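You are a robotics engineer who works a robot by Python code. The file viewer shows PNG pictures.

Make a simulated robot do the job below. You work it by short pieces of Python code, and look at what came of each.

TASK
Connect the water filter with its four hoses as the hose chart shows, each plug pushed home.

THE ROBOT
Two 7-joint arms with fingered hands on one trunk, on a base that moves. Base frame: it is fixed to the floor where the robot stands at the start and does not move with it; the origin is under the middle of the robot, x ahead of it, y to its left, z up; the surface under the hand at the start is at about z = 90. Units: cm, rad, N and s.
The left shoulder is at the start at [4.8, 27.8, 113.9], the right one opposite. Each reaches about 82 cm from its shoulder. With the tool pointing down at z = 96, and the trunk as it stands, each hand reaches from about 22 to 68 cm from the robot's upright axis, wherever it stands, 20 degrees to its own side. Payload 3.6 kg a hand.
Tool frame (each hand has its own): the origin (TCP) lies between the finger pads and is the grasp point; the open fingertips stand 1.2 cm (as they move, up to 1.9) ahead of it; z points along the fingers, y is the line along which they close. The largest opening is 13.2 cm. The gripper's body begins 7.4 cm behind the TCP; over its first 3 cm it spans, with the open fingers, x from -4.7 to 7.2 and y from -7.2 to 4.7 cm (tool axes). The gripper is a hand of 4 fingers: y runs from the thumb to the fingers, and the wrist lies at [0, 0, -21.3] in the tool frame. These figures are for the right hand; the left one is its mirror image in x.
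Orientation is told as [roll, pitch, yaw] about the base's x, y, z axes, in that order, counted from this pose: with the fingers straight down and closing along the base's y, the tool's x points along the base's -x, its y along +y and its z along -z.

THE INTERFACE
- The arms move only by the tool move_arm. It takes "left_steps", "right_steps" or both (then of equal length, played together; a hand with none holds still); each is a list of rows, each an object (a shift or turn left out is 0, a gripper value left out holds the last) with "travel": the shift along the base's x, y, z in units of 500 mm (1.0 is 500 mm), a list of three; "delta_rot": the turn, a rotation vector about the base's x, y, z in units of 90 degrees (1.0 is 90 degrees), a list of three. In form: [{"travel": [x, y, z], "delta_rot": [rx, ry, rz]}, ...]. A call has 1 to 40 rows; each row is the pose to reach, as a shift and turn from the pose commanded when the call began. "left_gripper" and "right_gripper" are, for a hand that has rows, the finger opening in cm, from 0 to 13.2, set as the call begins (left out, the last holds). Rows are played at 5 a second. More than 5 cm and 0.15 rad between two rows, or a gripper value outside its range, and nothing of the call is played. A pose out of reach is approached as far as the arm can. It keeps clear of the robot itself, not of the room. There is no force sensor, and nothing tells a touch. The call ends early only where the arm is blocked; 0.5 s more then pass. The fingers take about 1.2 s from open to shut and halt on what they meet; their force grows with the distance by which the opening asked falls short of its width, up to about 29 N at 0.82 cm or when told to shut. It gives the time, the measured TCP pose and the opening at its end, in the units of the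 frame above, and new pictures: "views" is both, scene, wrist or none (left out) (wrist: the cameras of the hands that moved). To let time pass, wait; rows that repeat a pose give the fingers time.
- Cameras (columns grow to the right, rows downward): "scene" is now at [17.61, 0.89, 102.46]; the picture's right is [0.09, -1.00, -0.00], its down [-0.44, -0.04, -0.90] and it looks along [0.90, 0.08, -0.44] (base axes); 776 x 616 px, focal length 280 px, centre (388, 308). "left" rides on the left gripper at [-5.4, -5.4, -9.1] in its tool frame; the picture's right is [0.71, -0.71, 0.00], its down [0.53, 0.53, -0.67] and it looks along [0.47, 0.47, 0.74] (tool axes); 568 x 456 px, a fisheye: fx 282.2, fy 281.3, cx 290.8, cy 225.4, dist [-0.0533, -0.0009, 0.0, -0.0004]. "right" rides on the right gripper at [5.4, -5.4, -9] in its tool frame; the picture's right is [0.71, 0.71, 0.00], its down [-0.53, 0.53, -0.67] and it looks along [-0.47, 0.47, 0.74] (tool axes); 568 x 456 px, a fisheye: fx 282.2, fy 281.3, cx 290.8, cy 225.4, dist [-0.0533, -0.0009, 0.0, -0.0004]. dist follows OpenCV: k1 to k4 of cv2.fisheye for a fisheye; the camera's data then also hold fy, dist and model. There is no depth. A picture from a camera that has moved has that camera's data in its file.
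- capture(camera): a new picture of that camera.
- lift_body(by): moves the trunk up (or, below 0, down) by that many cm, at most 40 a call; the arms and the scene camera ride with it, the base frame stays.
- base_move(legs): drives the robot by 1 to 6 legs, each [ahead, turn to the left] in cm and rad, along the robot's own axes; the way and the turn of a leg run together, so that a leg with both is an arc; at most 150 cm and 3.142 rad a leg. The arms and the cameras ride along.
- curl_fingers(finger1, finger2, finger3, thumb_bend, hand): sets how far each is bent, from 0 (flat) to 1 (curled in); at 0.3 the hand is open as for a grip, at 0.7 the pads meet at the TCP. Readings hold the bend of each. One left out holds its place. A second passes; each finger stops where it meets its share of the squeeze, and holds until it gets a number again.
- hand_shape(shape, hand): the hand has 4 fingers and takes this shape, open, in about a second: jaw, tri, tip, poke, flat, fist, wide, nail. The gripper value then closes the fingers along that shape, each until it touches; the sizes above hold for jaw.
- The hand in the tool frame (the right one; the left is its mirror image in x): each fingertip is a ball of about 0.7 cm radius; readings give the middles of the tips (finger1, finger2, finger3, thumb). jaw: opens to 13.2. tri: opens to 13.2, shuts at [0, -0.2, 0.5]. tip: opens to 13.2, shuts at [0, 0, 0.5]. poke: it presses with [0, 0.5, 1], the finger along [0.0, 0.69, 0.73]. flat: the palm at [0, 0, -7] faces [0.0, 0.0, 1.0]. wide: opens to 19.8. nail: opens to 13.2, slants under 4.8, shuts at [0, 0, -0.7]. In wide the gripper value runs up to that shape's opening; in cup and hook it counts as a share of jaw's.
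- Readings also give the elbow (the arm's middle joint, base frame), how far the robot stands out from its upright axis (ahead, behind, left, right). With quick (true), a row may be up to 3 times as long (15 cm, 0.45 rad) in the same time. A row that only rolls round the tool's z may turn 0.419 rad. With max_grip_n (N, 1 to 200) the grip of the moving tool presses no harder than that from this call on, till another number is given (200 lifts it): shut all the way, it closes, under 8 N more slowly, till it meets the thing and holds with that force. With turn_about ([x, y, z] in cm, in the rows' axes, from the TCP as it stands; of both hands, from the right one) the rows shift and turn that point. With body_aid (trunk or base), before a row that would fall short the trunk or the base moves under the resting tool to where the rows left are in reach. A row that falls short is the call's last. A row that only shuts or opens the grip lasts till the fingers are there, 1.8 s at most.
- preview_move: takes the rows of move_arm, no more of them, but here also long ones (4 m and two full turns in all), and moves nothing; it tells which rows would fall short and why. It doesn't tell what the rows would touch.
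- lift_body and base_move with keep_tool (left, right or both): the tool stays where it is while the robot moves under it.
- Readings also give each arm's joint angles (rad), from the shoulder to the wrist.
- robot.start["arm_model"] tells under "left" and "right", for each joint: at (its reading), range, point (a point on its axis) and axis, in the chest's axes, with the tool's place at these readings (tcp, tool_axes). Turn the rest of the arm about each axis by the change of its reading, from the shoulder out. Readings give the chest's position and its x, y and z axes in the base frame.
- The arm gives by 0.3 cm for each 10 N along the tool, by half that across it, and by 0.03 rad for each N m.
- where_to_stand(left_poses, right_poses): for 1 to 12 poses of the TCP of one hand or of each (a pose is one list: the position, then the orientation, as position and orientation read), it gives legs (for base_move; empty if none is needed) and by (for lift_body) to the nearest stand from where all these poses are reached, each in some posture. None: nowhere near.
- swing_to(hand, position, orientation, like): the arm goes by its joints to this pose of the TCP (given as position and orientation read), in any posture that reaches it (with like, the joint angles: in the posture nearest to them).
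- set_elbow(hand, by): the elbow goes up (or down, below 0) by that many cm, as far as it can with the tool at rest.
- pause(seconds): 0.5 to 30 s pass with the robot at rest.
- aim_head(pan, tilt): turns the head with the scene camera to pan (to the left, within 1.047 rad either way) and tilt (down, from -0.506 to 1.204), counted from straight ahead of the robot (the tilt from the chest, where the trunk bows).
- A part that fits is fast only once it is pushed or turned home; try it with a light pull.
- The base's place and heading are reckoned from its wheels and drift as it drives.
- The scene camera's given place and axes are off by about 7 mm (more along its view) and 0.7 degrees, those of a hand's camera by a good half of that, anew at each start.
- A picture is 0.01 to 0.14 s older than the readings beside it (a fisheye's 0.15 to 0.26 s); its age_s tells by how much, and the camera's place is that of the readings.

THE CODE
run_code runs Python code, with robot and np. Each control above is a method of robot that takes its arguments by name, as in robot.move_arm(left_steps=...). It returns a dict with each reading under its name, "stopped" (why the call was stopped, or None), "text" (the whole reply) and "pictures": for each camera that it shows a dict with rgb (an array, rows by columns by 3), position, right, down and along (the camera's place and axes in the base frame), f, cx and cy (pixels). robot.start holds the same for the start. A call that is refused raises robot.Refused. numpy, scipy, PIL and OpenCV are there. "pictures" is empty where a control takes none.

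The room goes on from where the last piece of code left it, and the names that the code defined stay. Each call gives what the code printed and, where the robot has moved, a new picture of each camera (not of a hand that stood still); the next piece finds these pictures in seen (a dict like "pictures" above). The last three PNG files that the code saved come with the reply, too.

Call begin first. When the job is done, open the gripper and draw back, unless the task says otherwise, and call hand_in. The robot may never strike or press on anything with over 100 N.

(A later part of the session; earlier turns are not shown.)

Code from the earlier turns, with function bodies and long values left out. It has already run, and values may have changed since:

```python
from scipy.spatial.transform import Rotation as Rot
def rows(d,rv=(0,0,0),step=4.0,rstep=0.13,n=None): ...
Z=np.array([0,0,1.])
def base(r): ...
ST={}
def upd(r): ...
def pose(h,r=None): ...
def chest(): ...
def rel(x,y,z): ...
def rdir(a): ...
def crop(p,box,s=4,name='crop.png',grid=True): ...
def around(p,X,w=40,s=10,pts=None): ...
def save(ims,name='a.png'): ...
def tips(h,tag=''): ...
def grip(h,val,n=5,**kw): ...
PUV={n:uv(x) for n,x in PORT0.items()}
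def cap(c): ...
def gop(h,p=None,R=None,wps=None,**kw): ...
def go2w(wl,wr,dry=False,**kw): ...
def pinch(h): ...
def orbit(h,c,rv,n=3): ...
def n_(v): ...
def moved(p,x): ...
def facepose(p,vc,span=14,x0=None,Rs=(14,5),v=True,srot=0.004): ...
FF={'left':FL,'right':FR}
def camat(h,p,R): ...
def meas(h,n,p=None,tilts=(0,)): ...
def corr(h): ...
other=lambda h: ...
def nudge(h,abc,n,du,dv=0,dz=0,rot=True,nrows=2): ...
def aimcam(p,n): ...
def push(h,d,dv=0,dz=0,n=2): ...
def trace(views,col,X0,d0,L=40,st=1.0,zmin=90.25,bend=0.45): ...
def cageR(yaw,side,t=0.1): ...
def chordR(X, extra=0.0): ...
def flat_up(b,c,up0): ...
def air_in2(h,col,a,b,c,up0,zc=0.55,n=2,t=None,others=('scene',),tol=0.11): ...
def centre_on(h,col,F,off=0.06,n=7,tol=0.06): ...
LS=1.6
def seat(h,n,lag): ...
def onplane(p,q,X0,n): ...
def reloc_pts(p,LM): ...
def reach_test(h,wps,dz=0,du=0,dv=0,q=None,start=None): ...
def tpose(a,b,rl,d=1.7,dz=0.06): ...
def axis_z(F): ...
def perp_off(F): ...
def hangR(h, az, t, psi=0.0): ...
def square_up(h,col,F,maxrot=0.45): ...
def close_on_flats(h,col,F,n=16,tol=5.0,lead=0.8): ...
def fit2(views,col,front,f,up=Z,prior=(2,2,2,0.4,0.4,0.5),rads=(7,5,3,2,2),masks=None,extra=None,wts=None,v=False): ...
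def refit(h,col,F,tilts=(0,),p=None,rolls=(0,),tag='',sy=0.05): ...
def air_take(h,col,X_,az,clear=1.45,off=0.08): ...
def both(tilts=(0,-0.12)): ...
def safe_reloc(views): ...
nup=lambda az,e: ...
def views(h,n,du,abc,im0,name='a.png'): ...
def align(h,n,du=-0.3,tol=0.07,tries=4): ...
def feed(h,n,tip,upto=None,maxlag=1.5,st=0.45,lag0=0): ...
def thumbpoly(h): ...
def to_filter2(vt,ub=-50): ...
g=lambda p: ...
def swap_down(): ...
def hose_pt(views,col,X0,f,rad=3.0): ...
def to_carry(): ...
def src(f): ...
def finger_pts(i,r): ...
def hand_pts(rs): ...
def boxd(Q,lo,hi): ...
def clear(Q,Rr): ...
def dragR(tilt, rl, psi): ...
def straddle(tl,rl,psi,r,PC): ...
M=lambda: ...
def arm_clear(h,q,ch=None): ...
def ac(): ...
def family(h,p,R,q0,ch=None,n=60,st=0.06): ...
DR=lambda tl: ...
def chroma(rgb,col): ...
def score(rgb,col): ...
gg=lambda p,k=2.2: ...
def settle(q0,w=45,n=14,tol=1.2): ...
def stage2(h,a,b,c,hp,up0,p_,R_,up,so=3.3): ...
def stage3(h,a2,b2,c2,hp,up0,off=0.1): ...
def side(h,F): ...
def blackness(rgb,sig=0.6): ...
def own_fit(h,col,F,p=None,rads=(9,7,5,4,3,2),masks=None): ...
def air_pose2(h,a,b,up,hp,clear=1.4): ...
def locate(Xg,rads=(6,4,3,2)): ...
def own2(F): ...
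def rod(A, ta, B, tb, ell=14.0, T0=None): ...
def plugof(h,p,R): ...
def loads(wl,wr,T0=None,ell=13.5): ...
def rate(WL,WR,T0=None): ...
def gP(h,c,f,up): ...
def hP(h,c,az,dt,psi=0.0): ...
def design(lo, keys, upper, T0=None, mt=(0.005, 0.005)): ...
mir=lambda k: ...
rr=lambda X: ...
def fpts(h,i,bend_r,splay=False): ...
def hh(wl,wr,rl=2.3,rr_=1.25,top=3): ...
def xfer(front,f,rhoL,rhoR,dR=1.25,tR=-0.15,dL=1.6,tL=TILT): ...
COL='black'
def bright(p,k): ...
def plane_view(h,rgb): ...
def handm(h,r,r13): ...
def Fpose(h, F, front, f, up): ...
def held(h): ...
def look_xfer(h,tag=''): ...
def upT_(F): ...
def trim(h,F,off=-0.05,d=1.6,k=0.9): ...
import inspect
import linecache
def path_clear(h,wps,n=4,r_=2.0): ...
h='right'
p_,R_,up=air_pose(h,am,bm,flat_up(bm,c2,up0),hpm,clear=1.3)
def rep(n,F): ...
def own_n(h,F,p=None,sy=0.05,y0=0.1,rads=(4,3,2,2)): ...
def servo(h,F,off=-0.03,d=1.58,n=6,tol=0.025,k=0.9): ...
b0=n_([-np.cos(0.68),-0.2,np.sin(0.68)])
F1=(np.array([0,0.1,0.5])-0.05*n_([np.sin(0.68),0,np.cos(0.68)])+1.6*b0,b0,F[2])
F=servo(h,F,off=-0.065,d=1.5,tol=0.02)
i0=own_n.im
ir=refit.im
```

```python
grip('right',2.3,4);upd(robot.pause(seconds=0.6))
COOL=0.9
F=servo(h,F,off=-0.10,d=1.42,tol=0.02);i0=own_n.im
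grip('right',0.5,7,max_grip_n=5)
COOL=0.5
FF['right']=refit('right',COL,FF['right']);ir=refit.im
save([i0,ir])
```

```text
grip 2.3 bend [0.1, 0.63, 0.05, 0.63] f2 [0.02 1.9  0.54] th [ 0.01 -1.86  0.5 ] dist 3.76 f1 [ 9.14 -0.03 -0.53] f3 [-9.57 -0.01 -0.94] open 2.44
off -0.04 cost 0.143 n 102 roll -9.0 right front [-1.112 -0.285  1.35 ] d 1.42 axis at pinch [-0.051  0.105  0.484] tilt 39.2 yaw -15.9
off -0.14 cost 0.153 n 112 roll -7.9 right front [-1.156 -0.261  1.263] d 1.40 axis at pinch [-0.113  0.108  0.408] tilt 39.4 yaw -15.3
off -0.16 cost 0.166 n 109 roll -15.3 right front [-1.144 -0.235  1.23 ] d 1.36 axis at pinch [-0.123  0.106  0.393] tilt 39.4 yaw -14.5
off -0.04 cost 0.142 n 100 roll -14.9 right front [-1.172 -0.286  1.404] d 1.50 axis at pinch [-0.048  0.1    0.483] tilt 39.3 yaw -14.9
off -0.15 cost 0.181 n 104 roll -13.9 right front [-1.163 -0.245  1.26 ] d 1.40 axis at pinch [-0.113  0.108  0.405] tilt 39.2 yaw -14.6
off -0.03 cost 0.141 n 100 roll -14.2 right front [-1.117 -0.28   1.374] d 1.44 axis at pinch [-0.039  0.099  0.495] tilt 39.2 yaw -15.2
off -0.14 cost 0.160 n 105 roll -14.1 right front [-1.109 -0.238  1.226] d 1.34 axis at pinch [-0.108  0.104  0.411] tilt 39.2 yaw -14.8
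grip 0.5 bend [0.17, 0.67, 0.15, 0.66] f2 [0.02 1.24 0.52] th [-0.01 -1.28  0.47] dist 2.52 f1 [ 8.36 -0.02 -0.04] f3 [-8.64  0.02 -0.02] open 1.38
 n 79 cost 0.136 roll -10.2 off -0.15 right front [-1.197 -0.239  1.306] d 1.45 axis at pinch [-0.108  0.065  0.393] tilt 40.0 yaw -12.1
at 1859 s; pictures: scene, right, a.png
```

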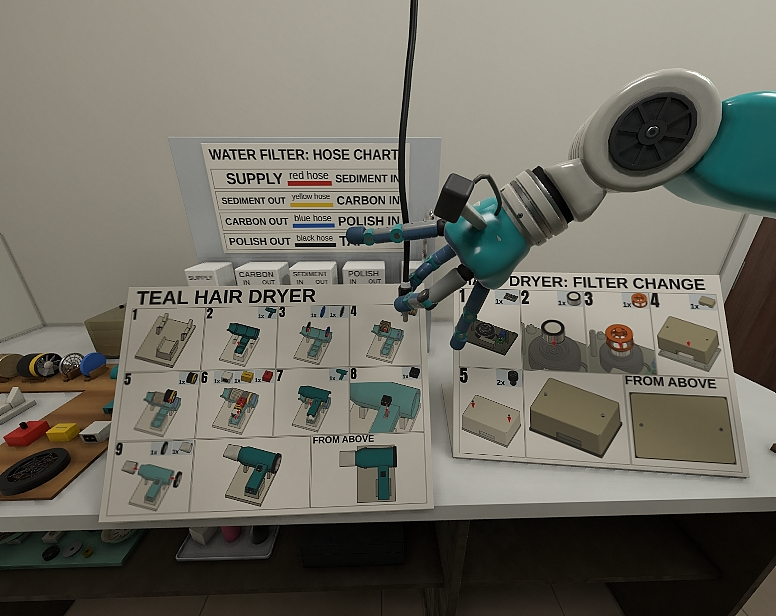

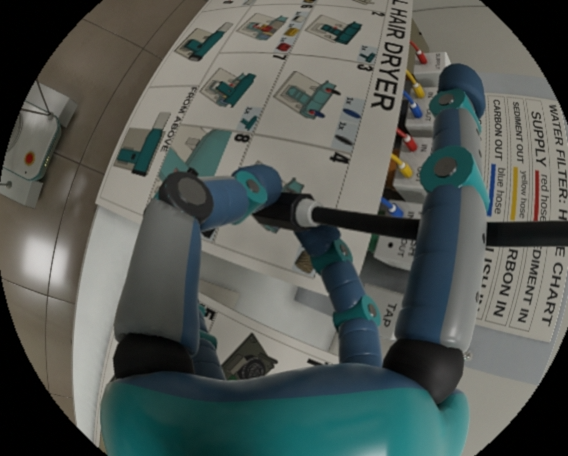

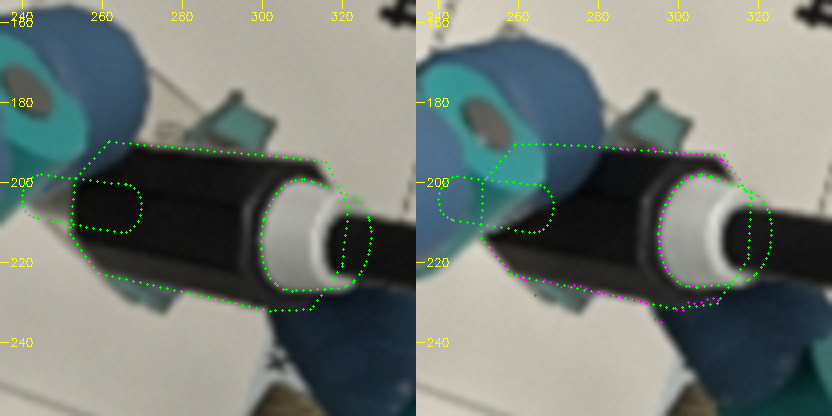

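```python
grip('right',0.0,3,max_grip_n=14)
FF['right']=refit('right',COL,FF['right']);ir=refit.im
FF['left']=refit('left',COL,FF['left'])
save([ir,refit.im])
print(rr(pinch('right')),rr(pinch('left')))
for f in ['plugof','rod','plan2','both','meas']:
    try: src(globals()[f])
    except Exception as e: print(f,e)
```

```text
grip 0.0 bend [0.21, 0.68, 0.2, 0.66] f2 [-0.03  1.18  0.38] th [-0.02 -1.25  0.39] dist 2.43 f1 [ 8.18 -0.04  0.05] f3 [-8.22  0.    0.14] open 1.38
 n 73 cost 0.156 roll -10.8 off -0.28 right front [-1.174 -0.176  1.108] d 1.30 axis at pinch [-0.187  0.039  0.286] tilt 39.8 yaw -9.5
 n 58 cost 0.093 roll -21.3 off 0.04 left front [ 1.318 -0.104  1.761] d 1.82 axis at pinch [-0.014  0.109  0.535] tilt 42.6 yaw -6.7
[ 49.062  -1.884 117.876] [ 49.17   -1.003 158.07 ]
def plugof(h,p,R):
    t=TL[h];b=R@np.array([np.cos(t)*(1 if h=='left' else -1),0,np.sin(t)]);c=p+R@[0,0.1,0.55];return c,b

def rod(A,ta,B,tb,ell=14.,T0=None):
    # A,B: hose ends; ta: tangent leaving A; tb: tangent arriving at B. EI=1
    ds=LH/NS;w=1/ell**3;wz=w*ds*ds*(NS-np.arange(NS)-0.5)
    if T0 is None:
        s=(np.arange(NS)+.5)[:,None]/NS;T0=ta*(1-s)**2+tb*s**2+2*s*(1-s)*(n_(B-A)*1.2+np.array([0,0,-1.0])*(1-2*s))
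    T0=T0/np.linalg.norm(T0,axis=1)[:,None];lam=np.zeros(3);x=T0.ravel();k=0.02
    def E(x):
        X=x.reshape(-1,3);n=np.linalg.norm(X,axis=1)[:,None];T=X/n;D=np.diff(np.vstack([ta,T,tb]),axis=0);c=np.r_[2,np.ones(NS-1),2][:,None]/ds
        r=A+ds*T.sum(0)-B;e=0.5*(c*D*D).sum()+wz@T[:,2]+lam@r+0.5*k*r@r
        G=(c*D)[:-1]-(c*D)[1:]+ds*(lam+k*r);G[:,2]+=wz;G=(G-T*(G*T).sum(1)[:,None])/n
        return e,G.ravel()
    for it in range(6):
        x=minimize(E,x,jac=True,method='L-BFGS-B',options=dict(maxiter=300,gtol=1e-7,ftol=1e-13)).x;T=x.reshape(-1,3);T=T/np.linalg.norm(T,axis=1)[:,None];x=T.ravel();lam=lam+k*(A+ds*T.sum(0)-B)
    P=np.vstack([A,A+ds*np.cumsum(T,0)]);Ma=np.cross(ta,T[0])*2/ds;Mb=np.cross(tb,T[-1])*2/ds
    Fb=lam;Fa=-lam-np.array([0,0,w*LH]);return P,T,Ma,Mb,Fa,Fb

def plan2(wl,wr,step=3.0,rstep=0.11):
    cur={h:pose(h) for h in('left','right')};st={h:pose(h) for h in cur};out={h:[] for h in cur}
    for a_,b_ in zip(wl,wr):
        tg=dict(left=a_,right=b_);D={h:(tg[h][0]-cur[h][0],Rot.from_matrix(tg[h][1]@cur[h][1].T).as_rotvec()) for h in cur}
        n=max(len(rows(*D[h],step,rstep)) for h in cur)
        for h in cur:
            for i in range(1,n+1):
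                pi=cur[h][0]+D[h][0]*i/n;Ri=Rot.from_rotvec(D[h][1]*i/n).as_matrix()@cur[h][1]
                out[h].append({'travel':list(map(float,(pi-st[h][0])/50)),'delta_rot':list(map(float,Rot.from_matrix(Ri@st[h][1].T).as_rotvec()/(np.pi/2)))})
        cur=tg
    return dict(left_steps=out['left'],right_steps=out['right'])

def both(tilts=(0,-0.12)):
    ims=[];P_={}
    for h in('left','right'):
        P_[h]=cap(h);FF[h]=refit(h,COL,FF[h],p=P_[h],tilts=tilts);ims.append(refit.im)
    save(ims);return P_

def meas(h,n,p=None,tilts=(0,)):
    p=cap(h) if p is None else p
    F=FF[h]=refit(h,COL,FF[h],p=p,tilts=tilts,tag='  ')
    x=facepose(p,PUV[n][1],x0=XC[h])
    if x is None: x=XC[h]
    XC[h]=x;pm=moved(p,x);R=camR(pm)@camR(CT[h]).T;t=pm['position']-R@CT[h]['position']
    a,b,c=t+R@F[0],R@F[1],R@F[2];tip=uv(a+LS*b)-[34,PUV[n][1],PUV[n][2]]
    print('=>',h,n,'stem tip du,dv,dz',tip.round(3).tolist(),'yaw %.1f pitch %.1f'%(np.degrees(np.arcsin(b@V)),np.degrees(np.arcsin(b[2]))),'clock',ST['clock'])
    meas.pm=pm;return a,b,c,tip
at 1860 s; pictures: scene, a.png
```

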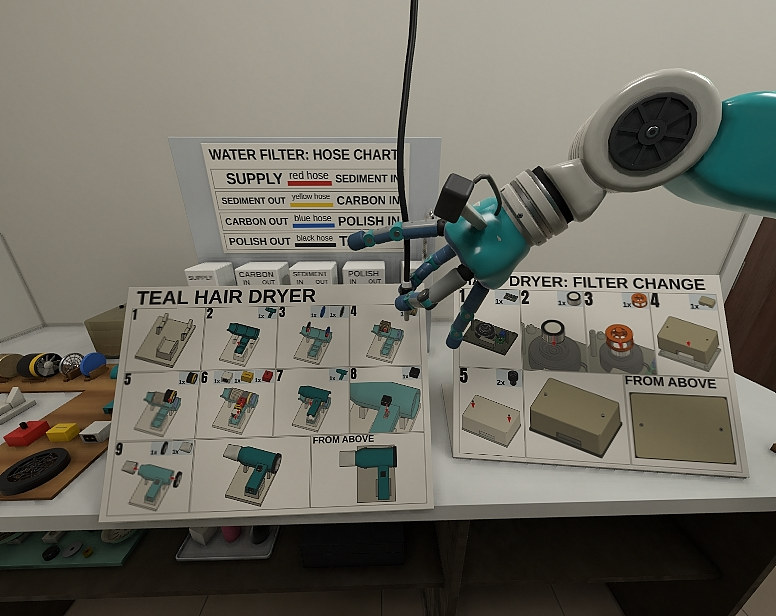

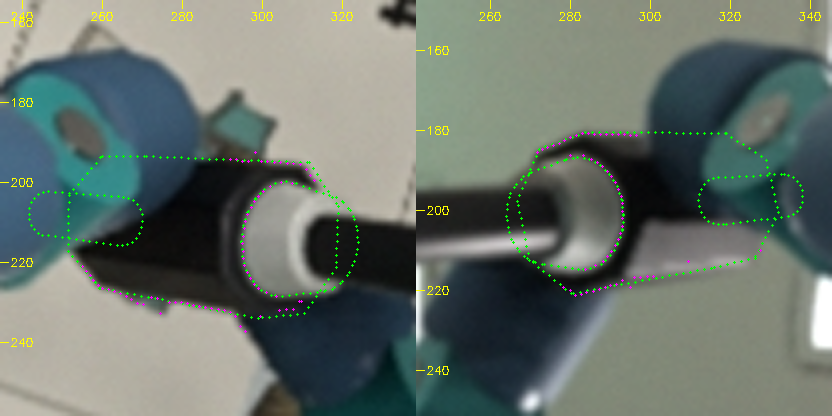

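```python
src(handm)
print(chest()[0],base(ST))
def fdir(az,el): return np.cos(el)*rdir(az)+np.sin(el)*Z
def Lpose(c,az,el,haz=None):
    f=fdir(az,el);up=-np.sin(el)*rdir(az)+np.cos(el)*Z
    if haz is not None: up=Rot.from_rotvec(f*haz).apply(up)
    return gP('left',c,f,up)
cR=rel(55,0,110);wR=gP('right',cR,rdir(0),Z)
A_=handm('right',1.2,10.3)
def hose_clear(P,h,w,skip=('f1',),r=1.2):
    A=handm(h,r,10.3);m={}
    for k,(pts,rad) in A.items():
        if k in skip: continue
        m[k]=np.linalg.norm((pts@w[1].T+w[0])[:,None]-P[None,3:-3],axis=2).min()-rad-0.3
    k=min(m,key=m.get);return round(float(m[k]),1),k
for d in[(-2,14,24),(0,16,22),(2,16,20),(-4,12,28),(2,14,24),(4,18,18)]:
  T0=None
  for az,el in[(0,0.9),(0.2,1.1),(-0.3,1.2),(0.3,0.7)]:
    wL=Lpose(cR+d[0]*rdir(0)+d[1]*rdir(1.5708)+d[2]*Z,az,el);o,T0,P,sp=loads(wL,wR,T0)
    print(d,az,el,'span %.0f'%sp,'L',o[0].round(3),'R',o[1].round(3),'xmin %.0f zmin %.0f'%(((P-rel(0,0,0))@rdir(0)).min(),P[:,2].min()),hose_clear(P,'right',wR),hh(wL,wR,1.2,1.2,1))
```

```text
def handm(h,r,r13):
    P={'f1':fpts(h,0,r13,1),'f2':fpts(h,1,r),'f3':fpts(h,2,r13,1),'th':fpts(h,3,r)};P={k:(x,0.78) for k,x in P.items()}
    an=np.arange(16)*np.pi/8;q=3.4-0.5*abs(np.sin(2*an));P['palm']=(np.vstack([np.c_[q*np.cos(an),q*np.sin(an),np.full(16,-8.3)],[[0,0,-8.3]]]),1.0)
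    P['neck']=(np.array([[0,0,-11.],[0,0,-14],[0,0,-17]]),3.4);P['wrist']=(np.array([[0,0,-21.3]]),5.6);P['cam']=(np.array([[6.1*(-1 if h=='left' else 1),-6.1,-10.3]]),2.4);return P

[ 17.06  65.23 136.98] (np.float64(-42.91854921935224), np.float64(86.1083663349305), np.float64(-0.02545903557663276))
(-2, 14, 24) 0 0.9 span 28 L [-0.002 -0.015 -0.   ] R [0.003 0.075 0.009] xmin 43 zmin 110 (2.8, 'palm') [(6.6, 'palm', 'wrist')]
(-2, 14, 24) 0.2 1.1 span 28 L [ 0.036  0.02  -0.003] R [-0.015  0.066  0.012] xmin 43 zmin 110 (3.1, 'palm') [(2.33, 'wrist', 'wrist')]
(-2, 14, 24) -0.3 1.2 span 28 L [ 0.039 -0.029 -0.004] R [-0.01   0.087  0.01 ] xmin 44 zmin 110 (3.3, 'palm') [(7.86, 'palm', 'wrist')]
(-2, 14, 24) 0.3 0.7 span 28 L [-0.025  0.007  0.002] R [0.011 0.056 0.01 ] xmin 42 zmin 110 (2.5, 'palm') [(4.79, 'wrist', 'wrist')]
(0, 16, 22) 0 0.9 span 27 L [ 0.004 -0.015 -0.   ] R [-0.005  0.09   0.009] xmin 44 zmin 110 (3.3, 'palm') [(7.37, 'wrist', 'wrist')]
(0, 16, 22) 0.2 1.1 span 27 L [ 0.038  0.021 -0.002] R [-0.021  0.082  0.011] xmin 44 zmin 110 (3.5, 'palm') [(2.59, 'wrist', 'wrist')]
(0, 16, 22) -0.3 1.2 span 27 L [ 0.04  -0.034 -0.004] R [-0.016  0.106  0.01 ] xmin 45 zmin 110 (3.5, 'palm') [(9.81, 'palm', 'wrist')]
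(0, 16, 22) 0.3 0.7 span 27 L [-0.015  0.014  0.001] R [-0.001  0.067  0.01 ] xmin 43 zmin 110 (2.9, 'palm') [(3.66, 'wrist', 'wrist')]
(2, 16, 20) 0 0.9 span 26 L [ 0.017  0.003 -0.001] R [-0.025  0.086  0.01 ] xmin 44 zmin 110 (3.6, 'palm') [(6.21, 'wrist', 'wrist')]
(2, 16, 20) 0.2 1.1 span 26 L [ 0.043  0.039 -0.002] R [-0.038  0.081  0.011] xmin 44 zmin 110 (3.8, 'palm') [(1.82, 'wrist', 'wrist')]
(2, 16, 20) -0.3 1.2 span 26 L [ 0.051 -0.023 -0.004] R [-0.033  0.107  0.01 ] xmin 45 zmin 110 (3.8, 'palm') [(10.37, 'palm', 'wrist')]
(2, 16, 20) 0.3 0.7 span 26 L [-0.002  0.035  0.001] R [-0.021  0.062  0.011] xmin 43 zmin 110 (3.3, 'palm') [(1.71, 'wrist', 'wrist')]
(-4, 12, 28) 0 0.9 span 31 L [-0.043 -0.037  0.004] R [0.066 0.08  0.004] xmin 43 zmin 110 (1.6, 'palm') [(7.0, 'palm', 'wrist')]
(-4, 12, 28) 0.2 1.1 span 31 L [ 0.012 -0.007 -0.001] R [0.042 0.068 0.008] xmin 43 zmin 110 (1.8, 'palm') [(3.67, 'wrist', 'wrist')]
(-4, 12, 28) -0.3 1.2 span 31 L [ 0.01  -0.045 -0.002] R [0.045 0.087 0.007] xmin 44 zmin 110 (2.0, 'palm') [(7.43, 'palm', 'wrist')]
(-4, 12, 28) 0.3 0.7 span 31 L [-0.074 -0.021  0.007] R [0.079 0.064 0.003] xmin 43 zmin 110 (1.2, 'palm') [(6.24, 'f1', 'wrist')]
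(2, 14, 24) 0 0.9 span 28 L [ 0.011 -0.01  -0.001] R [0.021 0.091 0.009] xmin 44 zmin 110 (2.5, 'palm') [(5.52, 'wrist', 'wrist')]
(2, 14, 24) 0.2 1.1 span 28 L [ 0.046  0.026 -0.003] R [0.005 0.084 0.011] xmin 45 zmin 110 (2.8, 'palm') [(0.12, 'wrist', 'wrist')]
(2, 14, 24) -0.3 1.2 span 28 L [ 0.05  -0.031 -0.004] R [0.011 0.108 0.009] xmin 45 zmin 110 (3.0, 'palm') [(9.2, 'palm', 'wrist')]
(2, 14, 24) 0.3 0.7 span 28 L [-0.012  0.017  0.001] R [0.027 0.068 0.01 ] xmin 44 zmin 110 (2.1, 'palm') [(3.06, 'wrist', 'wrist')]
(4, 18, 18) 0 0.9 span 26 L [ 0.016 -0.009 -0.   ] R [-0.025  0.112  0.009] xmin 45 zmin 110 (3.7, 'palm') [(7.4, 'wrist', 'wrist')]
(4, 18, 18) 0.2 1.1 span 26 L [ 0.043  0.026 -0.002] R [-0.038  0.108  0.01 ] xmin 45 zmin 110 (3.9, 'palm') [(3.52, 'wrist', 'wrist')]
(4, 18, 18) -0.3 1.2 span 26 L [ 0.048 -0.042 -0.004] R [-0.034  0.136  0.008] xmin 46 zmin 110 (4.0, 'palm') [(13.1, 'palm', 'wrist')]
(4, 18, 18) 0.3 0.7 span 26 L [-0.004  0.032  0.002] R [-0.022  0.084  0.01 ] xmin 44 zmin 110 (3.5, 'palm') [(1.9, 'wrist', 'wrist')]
at 1860 s; pictures: none, as the robot has not moved
```

```python
hits=[]
for i in range(60,300):
    s=''.join(linecache.getlines('code%d'%i))
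    if 'tool_for(' in s and 'def tool_for' not in s: hits.append((i,len(s),'polIN' in s))
print(hits)
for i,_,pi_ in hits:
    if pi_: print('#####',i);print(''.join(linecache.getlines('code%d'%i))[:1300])
```

```text
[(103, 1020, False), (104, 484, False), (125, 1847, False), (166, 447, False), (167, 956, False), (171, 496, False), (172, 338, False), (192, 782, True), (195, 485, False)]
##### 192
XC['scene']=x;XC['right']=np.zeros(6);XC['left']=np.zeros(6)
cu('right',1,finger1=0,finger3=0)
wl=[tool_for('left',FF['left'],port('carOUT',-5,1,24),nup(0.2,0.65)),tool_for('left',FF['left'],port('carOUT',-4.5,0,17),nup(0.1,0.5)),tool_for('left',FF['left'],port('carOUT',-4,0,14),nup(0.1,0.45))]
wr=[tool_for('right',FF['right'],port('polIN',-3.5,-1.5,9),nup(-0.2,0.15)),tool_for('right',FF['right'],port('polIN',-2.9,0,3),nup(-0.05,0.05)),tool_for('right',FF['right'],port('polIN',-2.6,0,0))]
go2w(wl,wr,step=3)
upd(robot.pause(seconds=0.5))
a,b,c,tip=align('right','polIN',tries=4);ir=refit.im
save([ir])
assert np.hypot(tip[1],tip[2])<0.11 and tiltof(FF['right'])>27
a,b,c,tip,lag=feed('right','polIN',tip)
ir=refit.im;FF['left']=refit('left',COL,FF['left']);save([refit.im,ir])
at 1860 s; pictures: none, as the robot has not moved
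```

```python
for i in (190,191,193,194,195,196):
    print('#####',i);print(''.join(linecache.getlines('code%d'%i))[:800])
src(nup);print(LS,PUV)
TL={'left':np.radians(42.6),'right':np.radians(40)}
keys1=[(50.5,-3,118.8,(0.12,-0.22,-0.95),(-0.1,-1,0.2)),(51,-6,120.3,(0.35,-0.45,-0.8),(0.1,-0.85,0.5)),(51,-9,125,(0.65,-0.6,-0.35),(0.1,-0.4,0.9)),(52,-7,130,(0.9,-0.42,-0.05),(0,0,1))]
up1=[(48.8,2,158,-0.6,0.1),(48.5,4,158,-0.5,0.05),(48.5,6,157,-0.4,0),(49,10,156,-0.25,0)]
WL1,WR1,T1=design('right',keys1,up1)
cR=rel(52,-2,131)
WL1.append(Lpose(cR-2*rdir(0)+15*rdir(1.5708)+23*Z,-0.1,0.9));WR1.append(gP('right',cR,rdir(-0.1),Z))
rate(WL1[-1:],WR1[-1:],T1)
for a_,b_ in zip(WL1,WR1): print(hh(a_,b_,1.2,1.2,1),end='')
for h_,w in(('left',WL1),('right',WR1)): reach_test(h_,w)
```

```text
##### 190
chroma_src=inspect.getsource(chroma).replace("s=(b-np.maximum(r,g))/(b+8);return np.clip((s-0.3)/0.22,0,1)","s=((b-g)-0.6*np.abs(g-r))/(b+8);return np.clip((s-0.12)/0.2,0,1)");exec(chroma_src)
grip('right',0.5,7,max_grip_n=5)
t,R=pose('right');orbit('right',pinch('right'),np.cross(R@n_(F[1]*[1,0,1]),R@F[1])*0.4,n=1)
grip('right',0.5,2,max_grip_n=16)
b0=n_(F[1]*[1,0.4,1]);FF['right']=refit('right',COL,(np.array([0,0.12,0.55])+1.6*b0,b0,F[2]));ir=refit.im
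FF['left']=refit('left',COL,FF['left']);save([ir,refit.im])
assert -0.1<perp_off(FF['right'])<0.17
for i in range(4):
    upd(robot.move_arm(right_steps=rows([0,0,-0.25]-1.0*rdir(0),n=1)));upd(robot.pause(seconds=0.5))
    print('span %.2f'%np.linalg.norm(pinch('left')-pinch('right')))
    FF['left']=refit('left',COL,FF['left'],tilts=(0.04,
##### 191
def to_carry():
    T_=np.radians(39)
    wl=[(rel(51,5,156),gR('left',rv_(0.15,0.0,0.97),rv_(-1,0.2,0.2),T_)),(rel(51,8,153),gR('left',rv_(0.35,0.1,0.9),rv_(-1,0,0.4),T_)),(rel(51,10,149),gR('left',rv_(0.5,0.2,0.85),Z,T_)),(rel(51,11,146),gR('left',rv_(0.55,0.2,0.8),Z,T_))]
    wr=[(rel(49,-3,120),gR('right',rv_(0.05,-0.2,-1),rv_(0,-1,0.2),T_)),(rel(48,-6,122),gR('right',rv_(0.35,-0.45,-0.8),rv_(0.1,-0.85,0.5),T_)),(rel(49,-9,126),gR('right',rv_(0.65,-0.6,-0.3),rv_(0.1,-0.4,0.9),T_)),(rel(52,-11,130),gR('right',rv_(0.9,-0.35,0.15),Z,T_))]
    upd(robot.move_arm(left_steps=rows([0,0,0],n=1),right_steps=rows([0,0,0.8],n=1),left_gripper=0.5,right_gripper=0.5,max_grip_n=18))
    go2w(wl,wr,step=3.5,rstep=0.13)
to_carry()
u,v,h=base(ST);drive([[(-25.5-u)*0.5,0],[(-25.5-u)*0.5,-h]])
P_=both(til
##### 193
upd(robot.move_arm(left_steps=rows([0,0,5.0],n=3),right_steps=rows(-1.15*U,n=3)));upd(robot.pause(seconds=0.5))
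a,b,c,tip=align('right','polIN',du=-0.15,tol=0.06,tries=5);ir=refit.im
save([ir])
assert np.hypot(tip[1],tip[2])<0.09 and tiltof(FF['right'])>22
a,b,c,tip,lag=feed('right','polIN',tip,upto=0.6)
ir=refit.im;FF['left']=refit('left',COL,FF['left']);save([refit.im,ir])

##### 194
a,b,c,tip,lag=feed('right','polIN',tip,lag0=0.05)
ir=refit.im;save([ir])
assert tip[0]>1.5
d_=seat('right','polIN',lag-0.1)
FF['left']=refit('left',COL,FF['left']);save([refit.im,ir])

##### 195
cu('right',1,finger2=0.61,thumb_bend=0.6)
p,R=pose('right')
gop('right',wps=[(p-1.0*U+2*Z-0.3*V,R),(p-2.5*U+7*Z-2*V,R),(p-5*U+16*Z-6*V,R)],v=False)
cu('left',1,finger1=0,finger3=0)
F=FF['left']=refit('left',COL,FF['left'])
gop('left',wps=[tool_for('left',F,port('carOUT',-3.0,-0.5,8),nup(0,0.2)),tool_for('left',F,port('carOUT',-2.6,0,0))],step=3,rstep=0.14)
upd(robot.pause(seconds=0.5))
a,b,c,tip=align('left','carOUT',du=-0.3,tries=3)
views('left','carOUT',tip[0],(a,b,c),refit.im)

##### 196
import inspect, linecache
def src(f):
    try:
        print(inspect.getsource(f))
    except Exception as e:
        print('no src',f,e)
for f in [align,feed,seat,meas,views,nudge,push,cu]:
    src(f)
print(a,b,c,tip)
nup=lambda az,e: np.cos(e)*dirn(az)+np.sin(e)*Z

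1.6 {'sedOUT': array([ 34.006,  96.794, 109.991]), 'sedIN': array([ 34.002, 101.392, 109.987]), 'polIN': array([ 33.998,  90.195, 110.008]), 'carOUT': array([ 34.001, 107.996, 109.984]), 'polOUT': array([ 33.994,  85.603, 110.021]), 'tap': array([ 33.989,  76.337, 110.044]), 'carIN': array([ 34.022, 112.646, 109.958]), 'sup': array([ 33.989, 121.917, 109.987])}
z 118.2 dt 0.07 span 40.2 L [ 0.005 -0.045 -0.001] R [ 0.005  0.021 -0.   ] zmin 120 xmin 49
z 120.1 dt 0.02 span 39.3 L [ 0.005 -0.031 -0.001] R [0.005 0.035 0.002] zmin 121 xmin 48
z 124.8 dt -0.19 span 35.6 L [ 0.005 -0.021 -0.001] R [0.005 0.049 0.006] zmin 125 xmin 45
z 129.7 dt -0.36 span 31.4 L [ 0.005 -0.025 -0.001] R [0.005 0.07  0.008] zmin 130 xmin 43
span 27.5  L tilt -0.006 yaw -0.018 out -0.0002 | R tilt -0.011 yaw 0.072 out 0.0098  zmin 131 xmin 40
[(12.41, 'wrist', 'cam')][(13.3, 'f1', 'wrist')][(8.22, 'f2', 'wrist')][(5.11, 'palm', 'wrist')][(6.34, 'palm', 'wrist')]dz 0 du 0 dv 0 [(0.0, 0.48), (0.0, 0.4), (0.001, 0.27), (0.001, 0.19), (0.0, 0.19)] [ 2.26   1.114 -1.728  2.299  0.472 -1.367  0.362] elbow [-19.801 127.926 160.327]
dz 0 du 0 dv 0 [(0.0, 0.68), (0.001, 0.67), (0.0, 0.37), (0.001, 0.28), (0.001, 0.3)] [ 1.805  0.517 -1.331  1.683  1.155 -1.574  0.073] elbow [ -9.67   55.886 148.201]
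at 1860 s; pictures: none, as the robot has not moved
```

```python
go2w(WL1[:2],WR1[:2],step=2.5,rstep=0.1)
P_=both(tilts=(0,));tips('left');tips('right');print(ST['clock'])
```

```text
left uvz [  5.589  89.268 157.52 ] rpy [-3.068  0.81  -0.425] q [ 2.025  0.871 -1.794  2.112 -0.557 -1.504  0.675] elb [-12.952 122.715 155.05 ] stop None
right uvz [  7.66   78.442 120.61 ] rpy [ 0.27   0.293 -1.243] q [ 1.328  0.682 -1.026  1.613  1.473 -1.353  0.843] elb [-10.814  46.717 135.63 ] stop None
 n 56 cost 0.075 roll -18.5 off -0.00 left front [ 1.372 -0.051  1.643] d 1.78 axis at pinch [0.009 0.105 0.504] tilt 39.9 yaw -5.0
Traceback (most recent call last):
  File "code326", line 2, in <module>
    P_=both(tilts=(0,));tips('left');tips('right');print(ST['clock'])
  File "code165", line 10, in both
    P_[h]=cap(h);FF[h]=refit(h,COL,FF[h],p=P_[h],tilts=tilts);ims.append(refit.im)
                       ~~~~~^^^^^^^^^^^^^^^^^^^^^^^^^^^^^^^^^
RuntimeError: plug lost right
at 1866 s; pictures: scene, right, left
```

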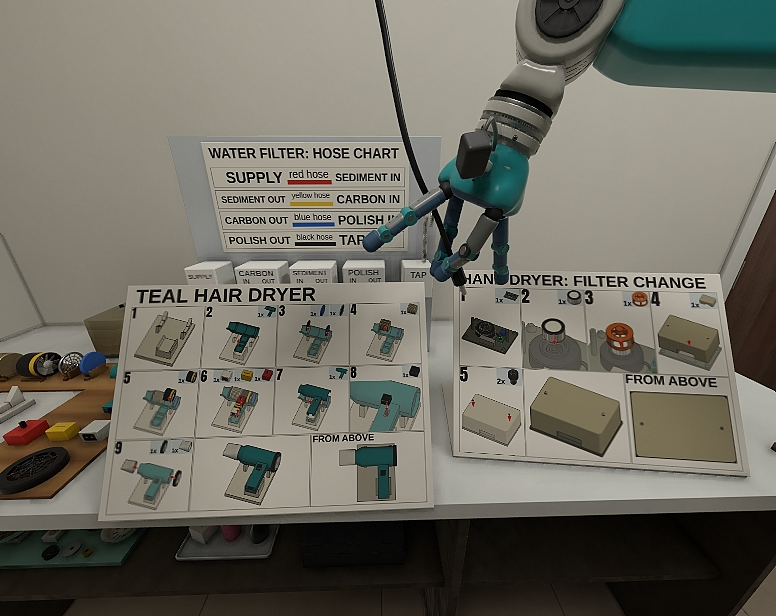

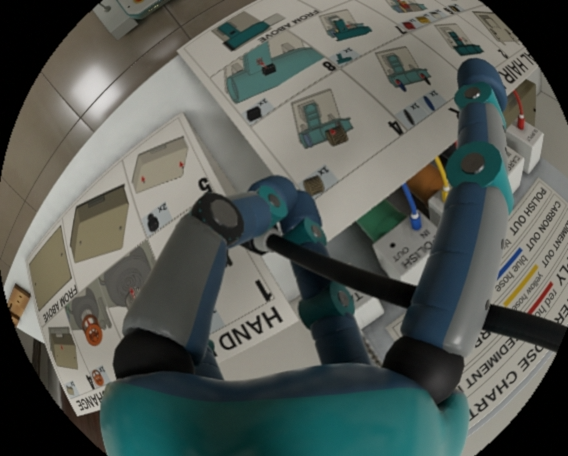

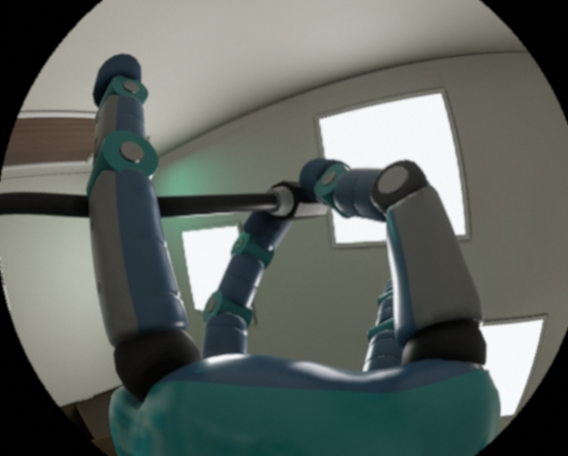

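```python
tips('right')
dL=pinch('left')-rel(49.17,-1.0,158.07);print(dL)
pn=p_+dL
gop('right',wps=[((WR1[0][0]+dL*0.8),WR1[0][1]),(pn+0.3*up,R_)],step=2.0,rstep=0.08,v=False)
grip('right',3.6,5)
upd(robot.pause(seconds=1.0))
s_,l_=cap('scene'),cap('right')
save([around(s_,pinch('right'),52,4,[pinch('right')]),crop(gg(l_,1.4),(235,150,339,254),4,None)])
```

```text
bend [0.06, 0.67, 0.05, 0.7] f2 [0.   0.45 0.85] th [ 0.   -0.51  0.68] dist 0.97 f1 [ 9.59 -0.01 -0.89] f3 [-9.59  0.07 -0.86] open 0.0
[ 1.333  4.956 -0.177]
grip 3.6 bend [0.11, 0.59, 0.06, 0.58] f2 [-0.06  2.48  0.52] th [-0.02 -2.52  0.55] dist 5.00 f1 [ 9.   -0.03 -0.41] f3 [-9.53 -0.04 -0.9 ] open 3.74
at 1875 s; pictures: scene, right, a.png
```

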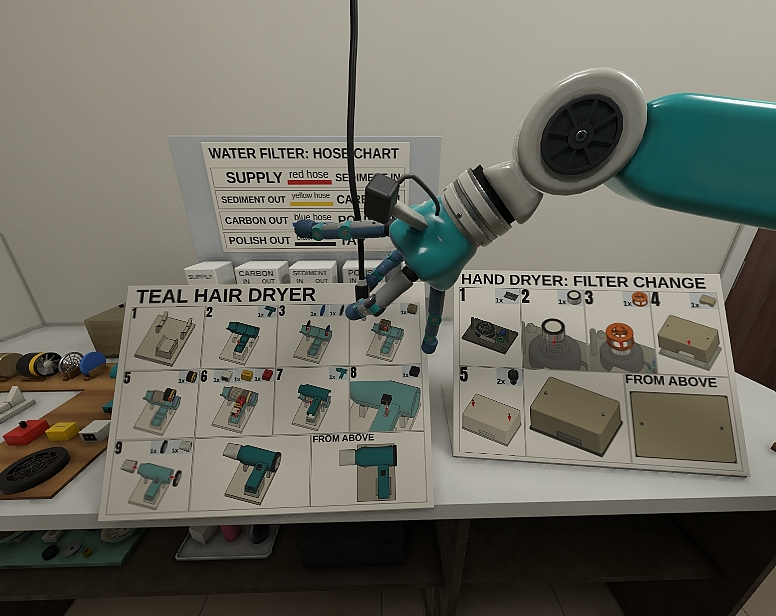

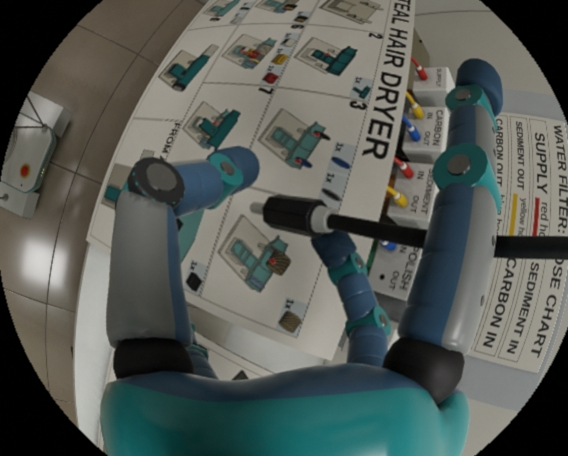

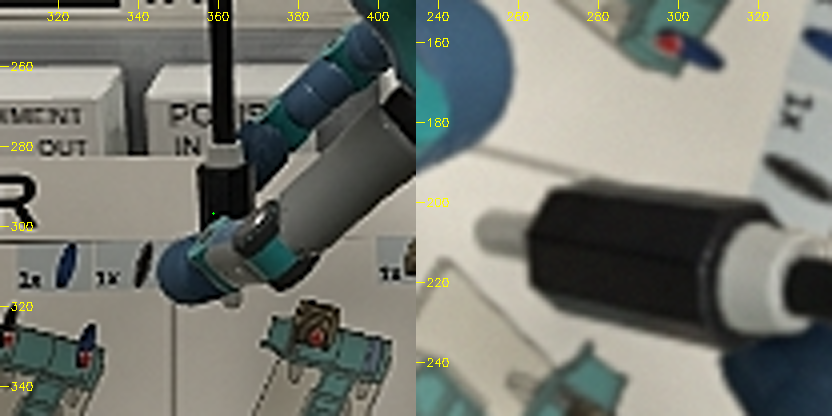

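```python
COOL=0.9
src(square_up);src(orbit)
F=own2((F[0]+np.array([0.1,0.3,-0.3]),F[1],F[2]));i0=own_fit.im
for r0 in (0.2,0.39,-0.2):
    F_=own_fit(h,COL,(F[0],F[1],Rot.from_rotvec(F[1]*r0).apply(F[2])),rads=(3,2,2));rep('r0 %.2f'%r0,F_)
save([i0,own_fit.im,side(h,F)])
```

```text
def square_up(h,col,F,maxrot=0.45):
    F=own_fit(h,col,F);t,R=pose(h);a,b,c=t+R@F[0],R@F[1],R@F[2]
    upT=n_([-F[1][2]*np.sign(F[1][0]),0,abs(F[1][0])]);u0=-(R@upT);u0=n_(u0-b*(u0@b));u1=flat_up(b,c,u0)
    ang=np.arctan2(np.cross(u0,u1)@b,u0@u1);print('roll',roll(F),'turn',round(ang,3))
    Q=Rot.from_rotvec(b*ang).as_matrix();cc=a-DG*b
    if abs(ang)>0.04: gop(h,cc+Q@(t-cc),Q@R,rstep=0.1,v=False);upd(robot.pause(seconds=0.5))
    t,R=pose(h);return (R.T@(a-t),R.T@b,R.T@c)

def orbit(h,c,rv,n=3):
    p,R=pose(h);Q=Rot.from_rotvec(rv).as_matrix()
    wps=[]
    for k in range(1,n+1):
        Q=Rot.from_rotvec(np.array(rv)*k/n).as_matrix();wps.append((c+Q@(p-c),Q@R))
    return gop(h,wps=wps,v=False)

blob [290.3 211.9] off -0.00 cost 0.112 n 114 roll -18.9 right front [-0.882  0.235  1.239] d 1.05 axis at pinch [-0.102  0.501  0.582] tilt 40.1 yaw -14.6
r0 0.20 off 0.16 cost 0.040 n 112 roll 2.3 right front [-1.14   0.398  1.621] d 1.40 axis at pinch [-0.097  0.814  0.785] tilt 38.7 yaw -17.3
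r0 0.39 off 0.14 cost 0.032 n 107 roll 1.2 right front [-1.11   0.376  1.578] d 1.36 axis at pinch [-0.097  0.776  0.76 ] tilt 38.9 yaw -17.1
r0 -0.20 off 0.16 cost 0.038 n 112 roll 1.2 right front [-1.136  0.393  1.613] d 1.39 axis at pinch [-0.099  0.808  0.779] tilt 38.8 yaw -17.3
at 1880 s; pictures: a.png
```

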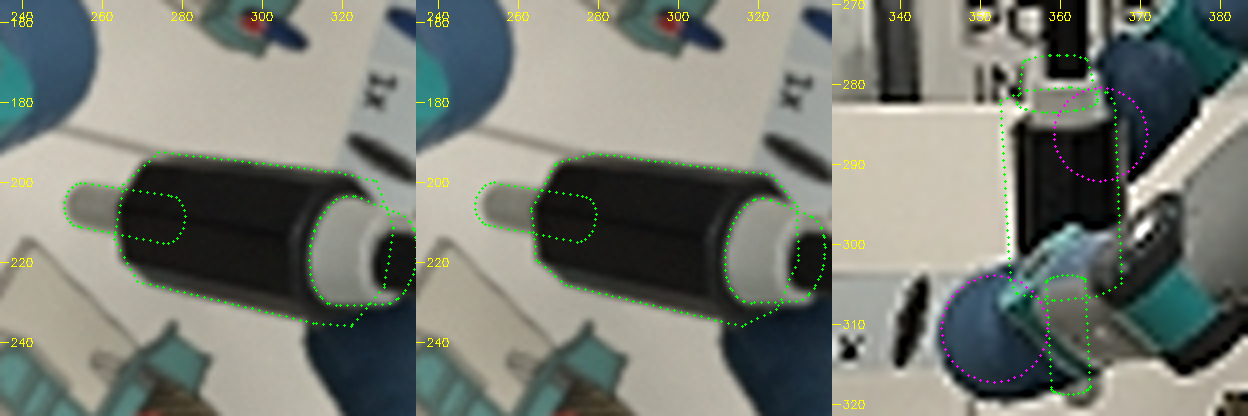

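```python
F=F_
def goto_F(h,F,off=-0.04,d=1.5,y=0.15,dyaw=0.0):
    t,R=pose(h);a,b=t+R@F[0],R@F[1];c=a-d*b
    Q=Rot.from_rotvec(R@n_(np.cross(n_(F[1]*[1,0,1]),F[1]))*dyaw).as_matrix() if dyaw else np.eye(3)
    Rn=Q@R;cT=np.array([0,y,0.5])+off*upT_(F);tn=c-Rn@cT
    upd(robot.move_arm(**{h+'_steps':rows(tn-t,Rot.from_matrix(Q).as_rotvec(),n=2)}));upd(robot.pause(seconds=0.7))
    return (Rn.T@(a-tn),Rn.T@b,Rn.T@(R@F[2]))
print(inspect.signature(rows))
F=goto_F(h,F,dyaw=0.07)
F=own_fit(h,COL,F,rads=(5,4,3,2,2));rep('free',F);i0=own_fit.im
Fn=own_n(h,F)
save([i0,own_n.im,side(h,F)])
```

```text
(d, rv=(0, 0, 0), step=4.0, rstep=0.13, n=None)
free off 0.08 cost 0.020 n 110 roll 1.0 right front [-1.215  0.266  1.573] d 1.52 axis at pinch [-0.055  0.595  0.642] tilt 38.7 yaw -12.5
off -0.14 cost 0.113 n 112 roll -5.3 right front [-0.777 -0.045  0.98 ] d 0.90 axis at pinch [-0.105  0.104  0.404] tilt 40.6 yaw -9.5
at 1887 s; pictures: scene, right, a.png
```

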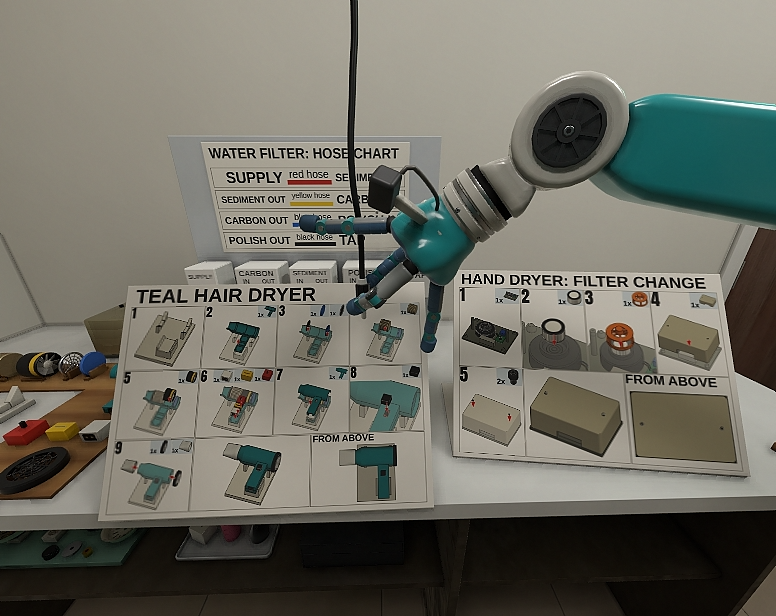

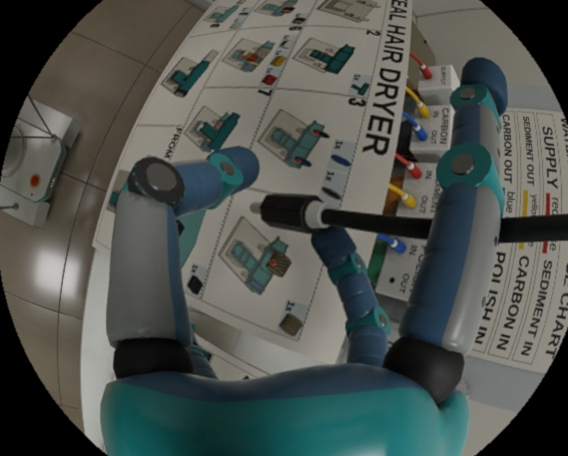

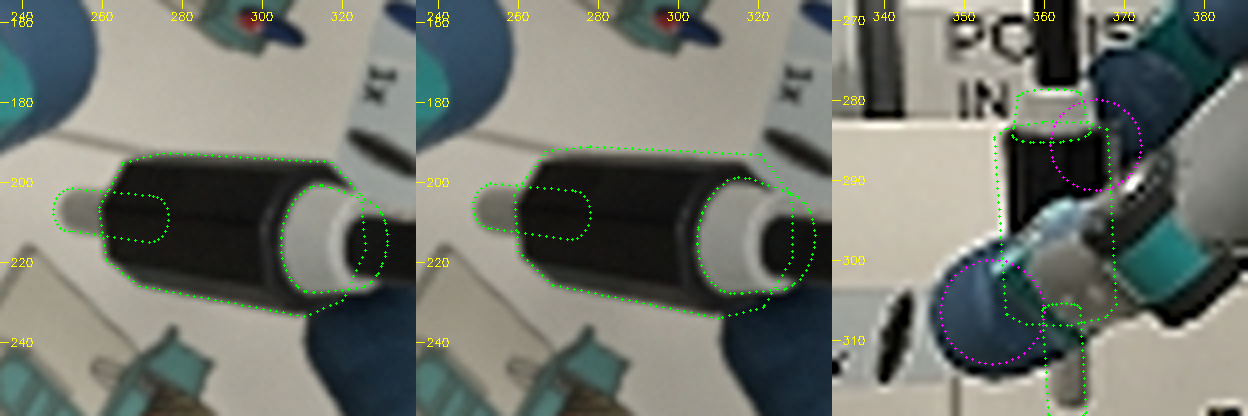

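```python
s_,l_=cap('scene'),cap('right');t,R=pose(h);COOL=0.0
a,b=t+R@F[0],R@F[1];print('plug',rr(a),'hand',rr(t),'b',b@rdir(0),b@rdir(1.5708))
P=trace([s_,l_],COL,a-3.3*b,-b,L=16,zmin=0)
for X in P[::2]: print((R.T@(X-t)).round(2))
print(handm('right',1.2,9.0)['f1'][0].round(1)[::2])
save([around(s_,a-9*b,52,4,list(P)),around(l_,a-8*b,104,2,list(P))]);COOL=0.9
```

```text
plug [ 49.786   2.657 116.13 ] hand [ 49.115   2.383 118.   ] b -0.04782809910102652 -0.022966946614793458
[ 1.3   0.98 -0.44]
[ 2.7   1.21 -1.85]
[ 4.08  1.14 -3.29]
[ 5.57  0.81 -4.58]
[ 7.09  0.65 -5.87]
[ 8.67  0.56 -7.09]
[10.16  0.55 -8.43]
[11.57  0.6  -9.84]
[ 12.94   0.66 -11.3 ]
[[ 3.6  0.  -7.4]
 [ 4.6  0.  -6.4]
 [ 5.6  0.  -5.3]
 [ 6.6  0.  -4.3]
 [ 6.9  0.  -4. ]
 [ 7.6  0.  -3.4]
 [ 8.2  0.  -2.7]
 [ 8.5  0.  -2.4]
 [ 8.9  0.  -1.9]
 [ 9.2  0.  -1.4]
 [ 9.6  0.  -0.9]]
at 1891 s; pictures: a.png
```

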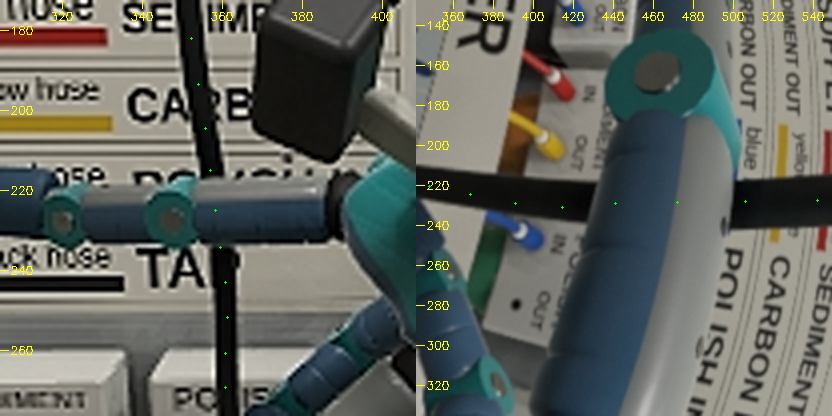

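```python
t,R=pose(h)
orbit(h,pinch(h),-R@n_(np.cross(n_(F[1]*[1,0,1]),F[1]))*0.075,n=2);upd(robot.pause(seconds=1.0))
for i in range(3):
    F=own_fit(h,COL,F,rads=(8,6,4,3,2,2));rep('free',F)
    d_=(F[0]-np.array([0,0.1,0.5]))@F[1];y_=(F[0]-d_*F[1])[1]
    if abs(y_-0.15)<0.15 and abs(perp_off(F)+0.03)<0.05 and abs(d_-1.55)<0.15: break
    if i<2: F=goto_F(h,F,off=-0.03,d=1.55,y=0.15)
save([own_fit.im,side(h,F)])
```

```text
free off -0.01 cost 0.025 n 115 roll 0.6 right front [-1.229 -0.253  1.47 ] d 1.57 axis at pinch [-0.06   0.219  0.535] tilt 38.7 yaw -17.5
at 1897 s; pictures: scene, right, a.png
```

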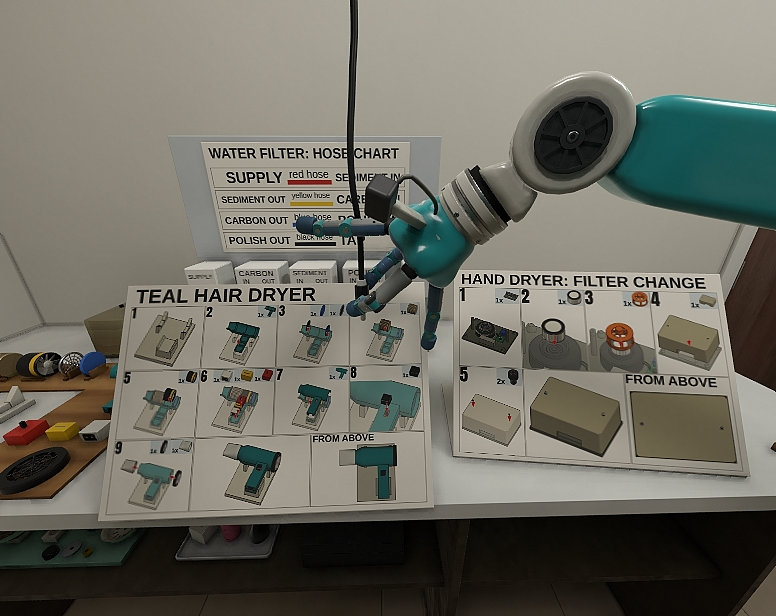

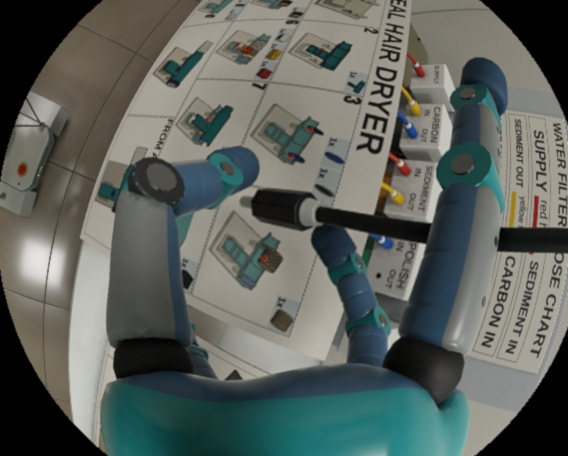

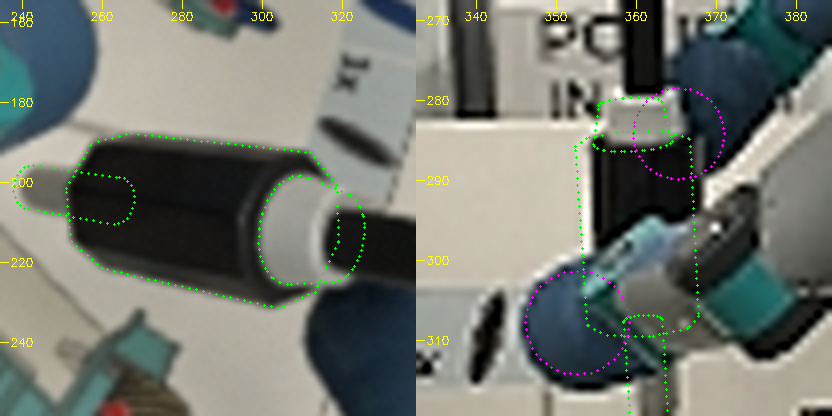

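```python
Fo=F
grip('right',0.5,7,max_grip_n=5)
COOL=0.5
FF['right']=refit('right',COL,F);ir=refit.im
F_=own_fit(h,COL,FF['right'],p=refit.p,rads=(3,2,2));rep('free',F_)
save([ir,own_fit.im,crop(gg(refit.p,1.6),(235,150,339,254),4,None)])
```

```text
grip 0.5 bend [0.23, 0.67, 0.24, 0.65] f2 [0.03 1.2  0.57] th [ 0.04 -1.31  0.53] dist 2.51 f1 [ 8.03 -0.01  0.15] f3 [-7.99  0.01  0.14] open 1.44
 n 83 cost 0.115 roll -1.9 off -0.20 right front [-1.168 -0.262  1.207] d 1.38 axis at pinch [-0.133  0.031  0.35 ] tilt 39.6 yaw -12.3
free off -0.14 cost 0.058 n 84 roll 1.6 right front [-1.277 -0.169  1.357] d 1.53 axis at pinch [-0.116  0.16   0.413] tilt 39.1 yaw -12.4
at 1903 s; pictures: scene, right, a.png
```

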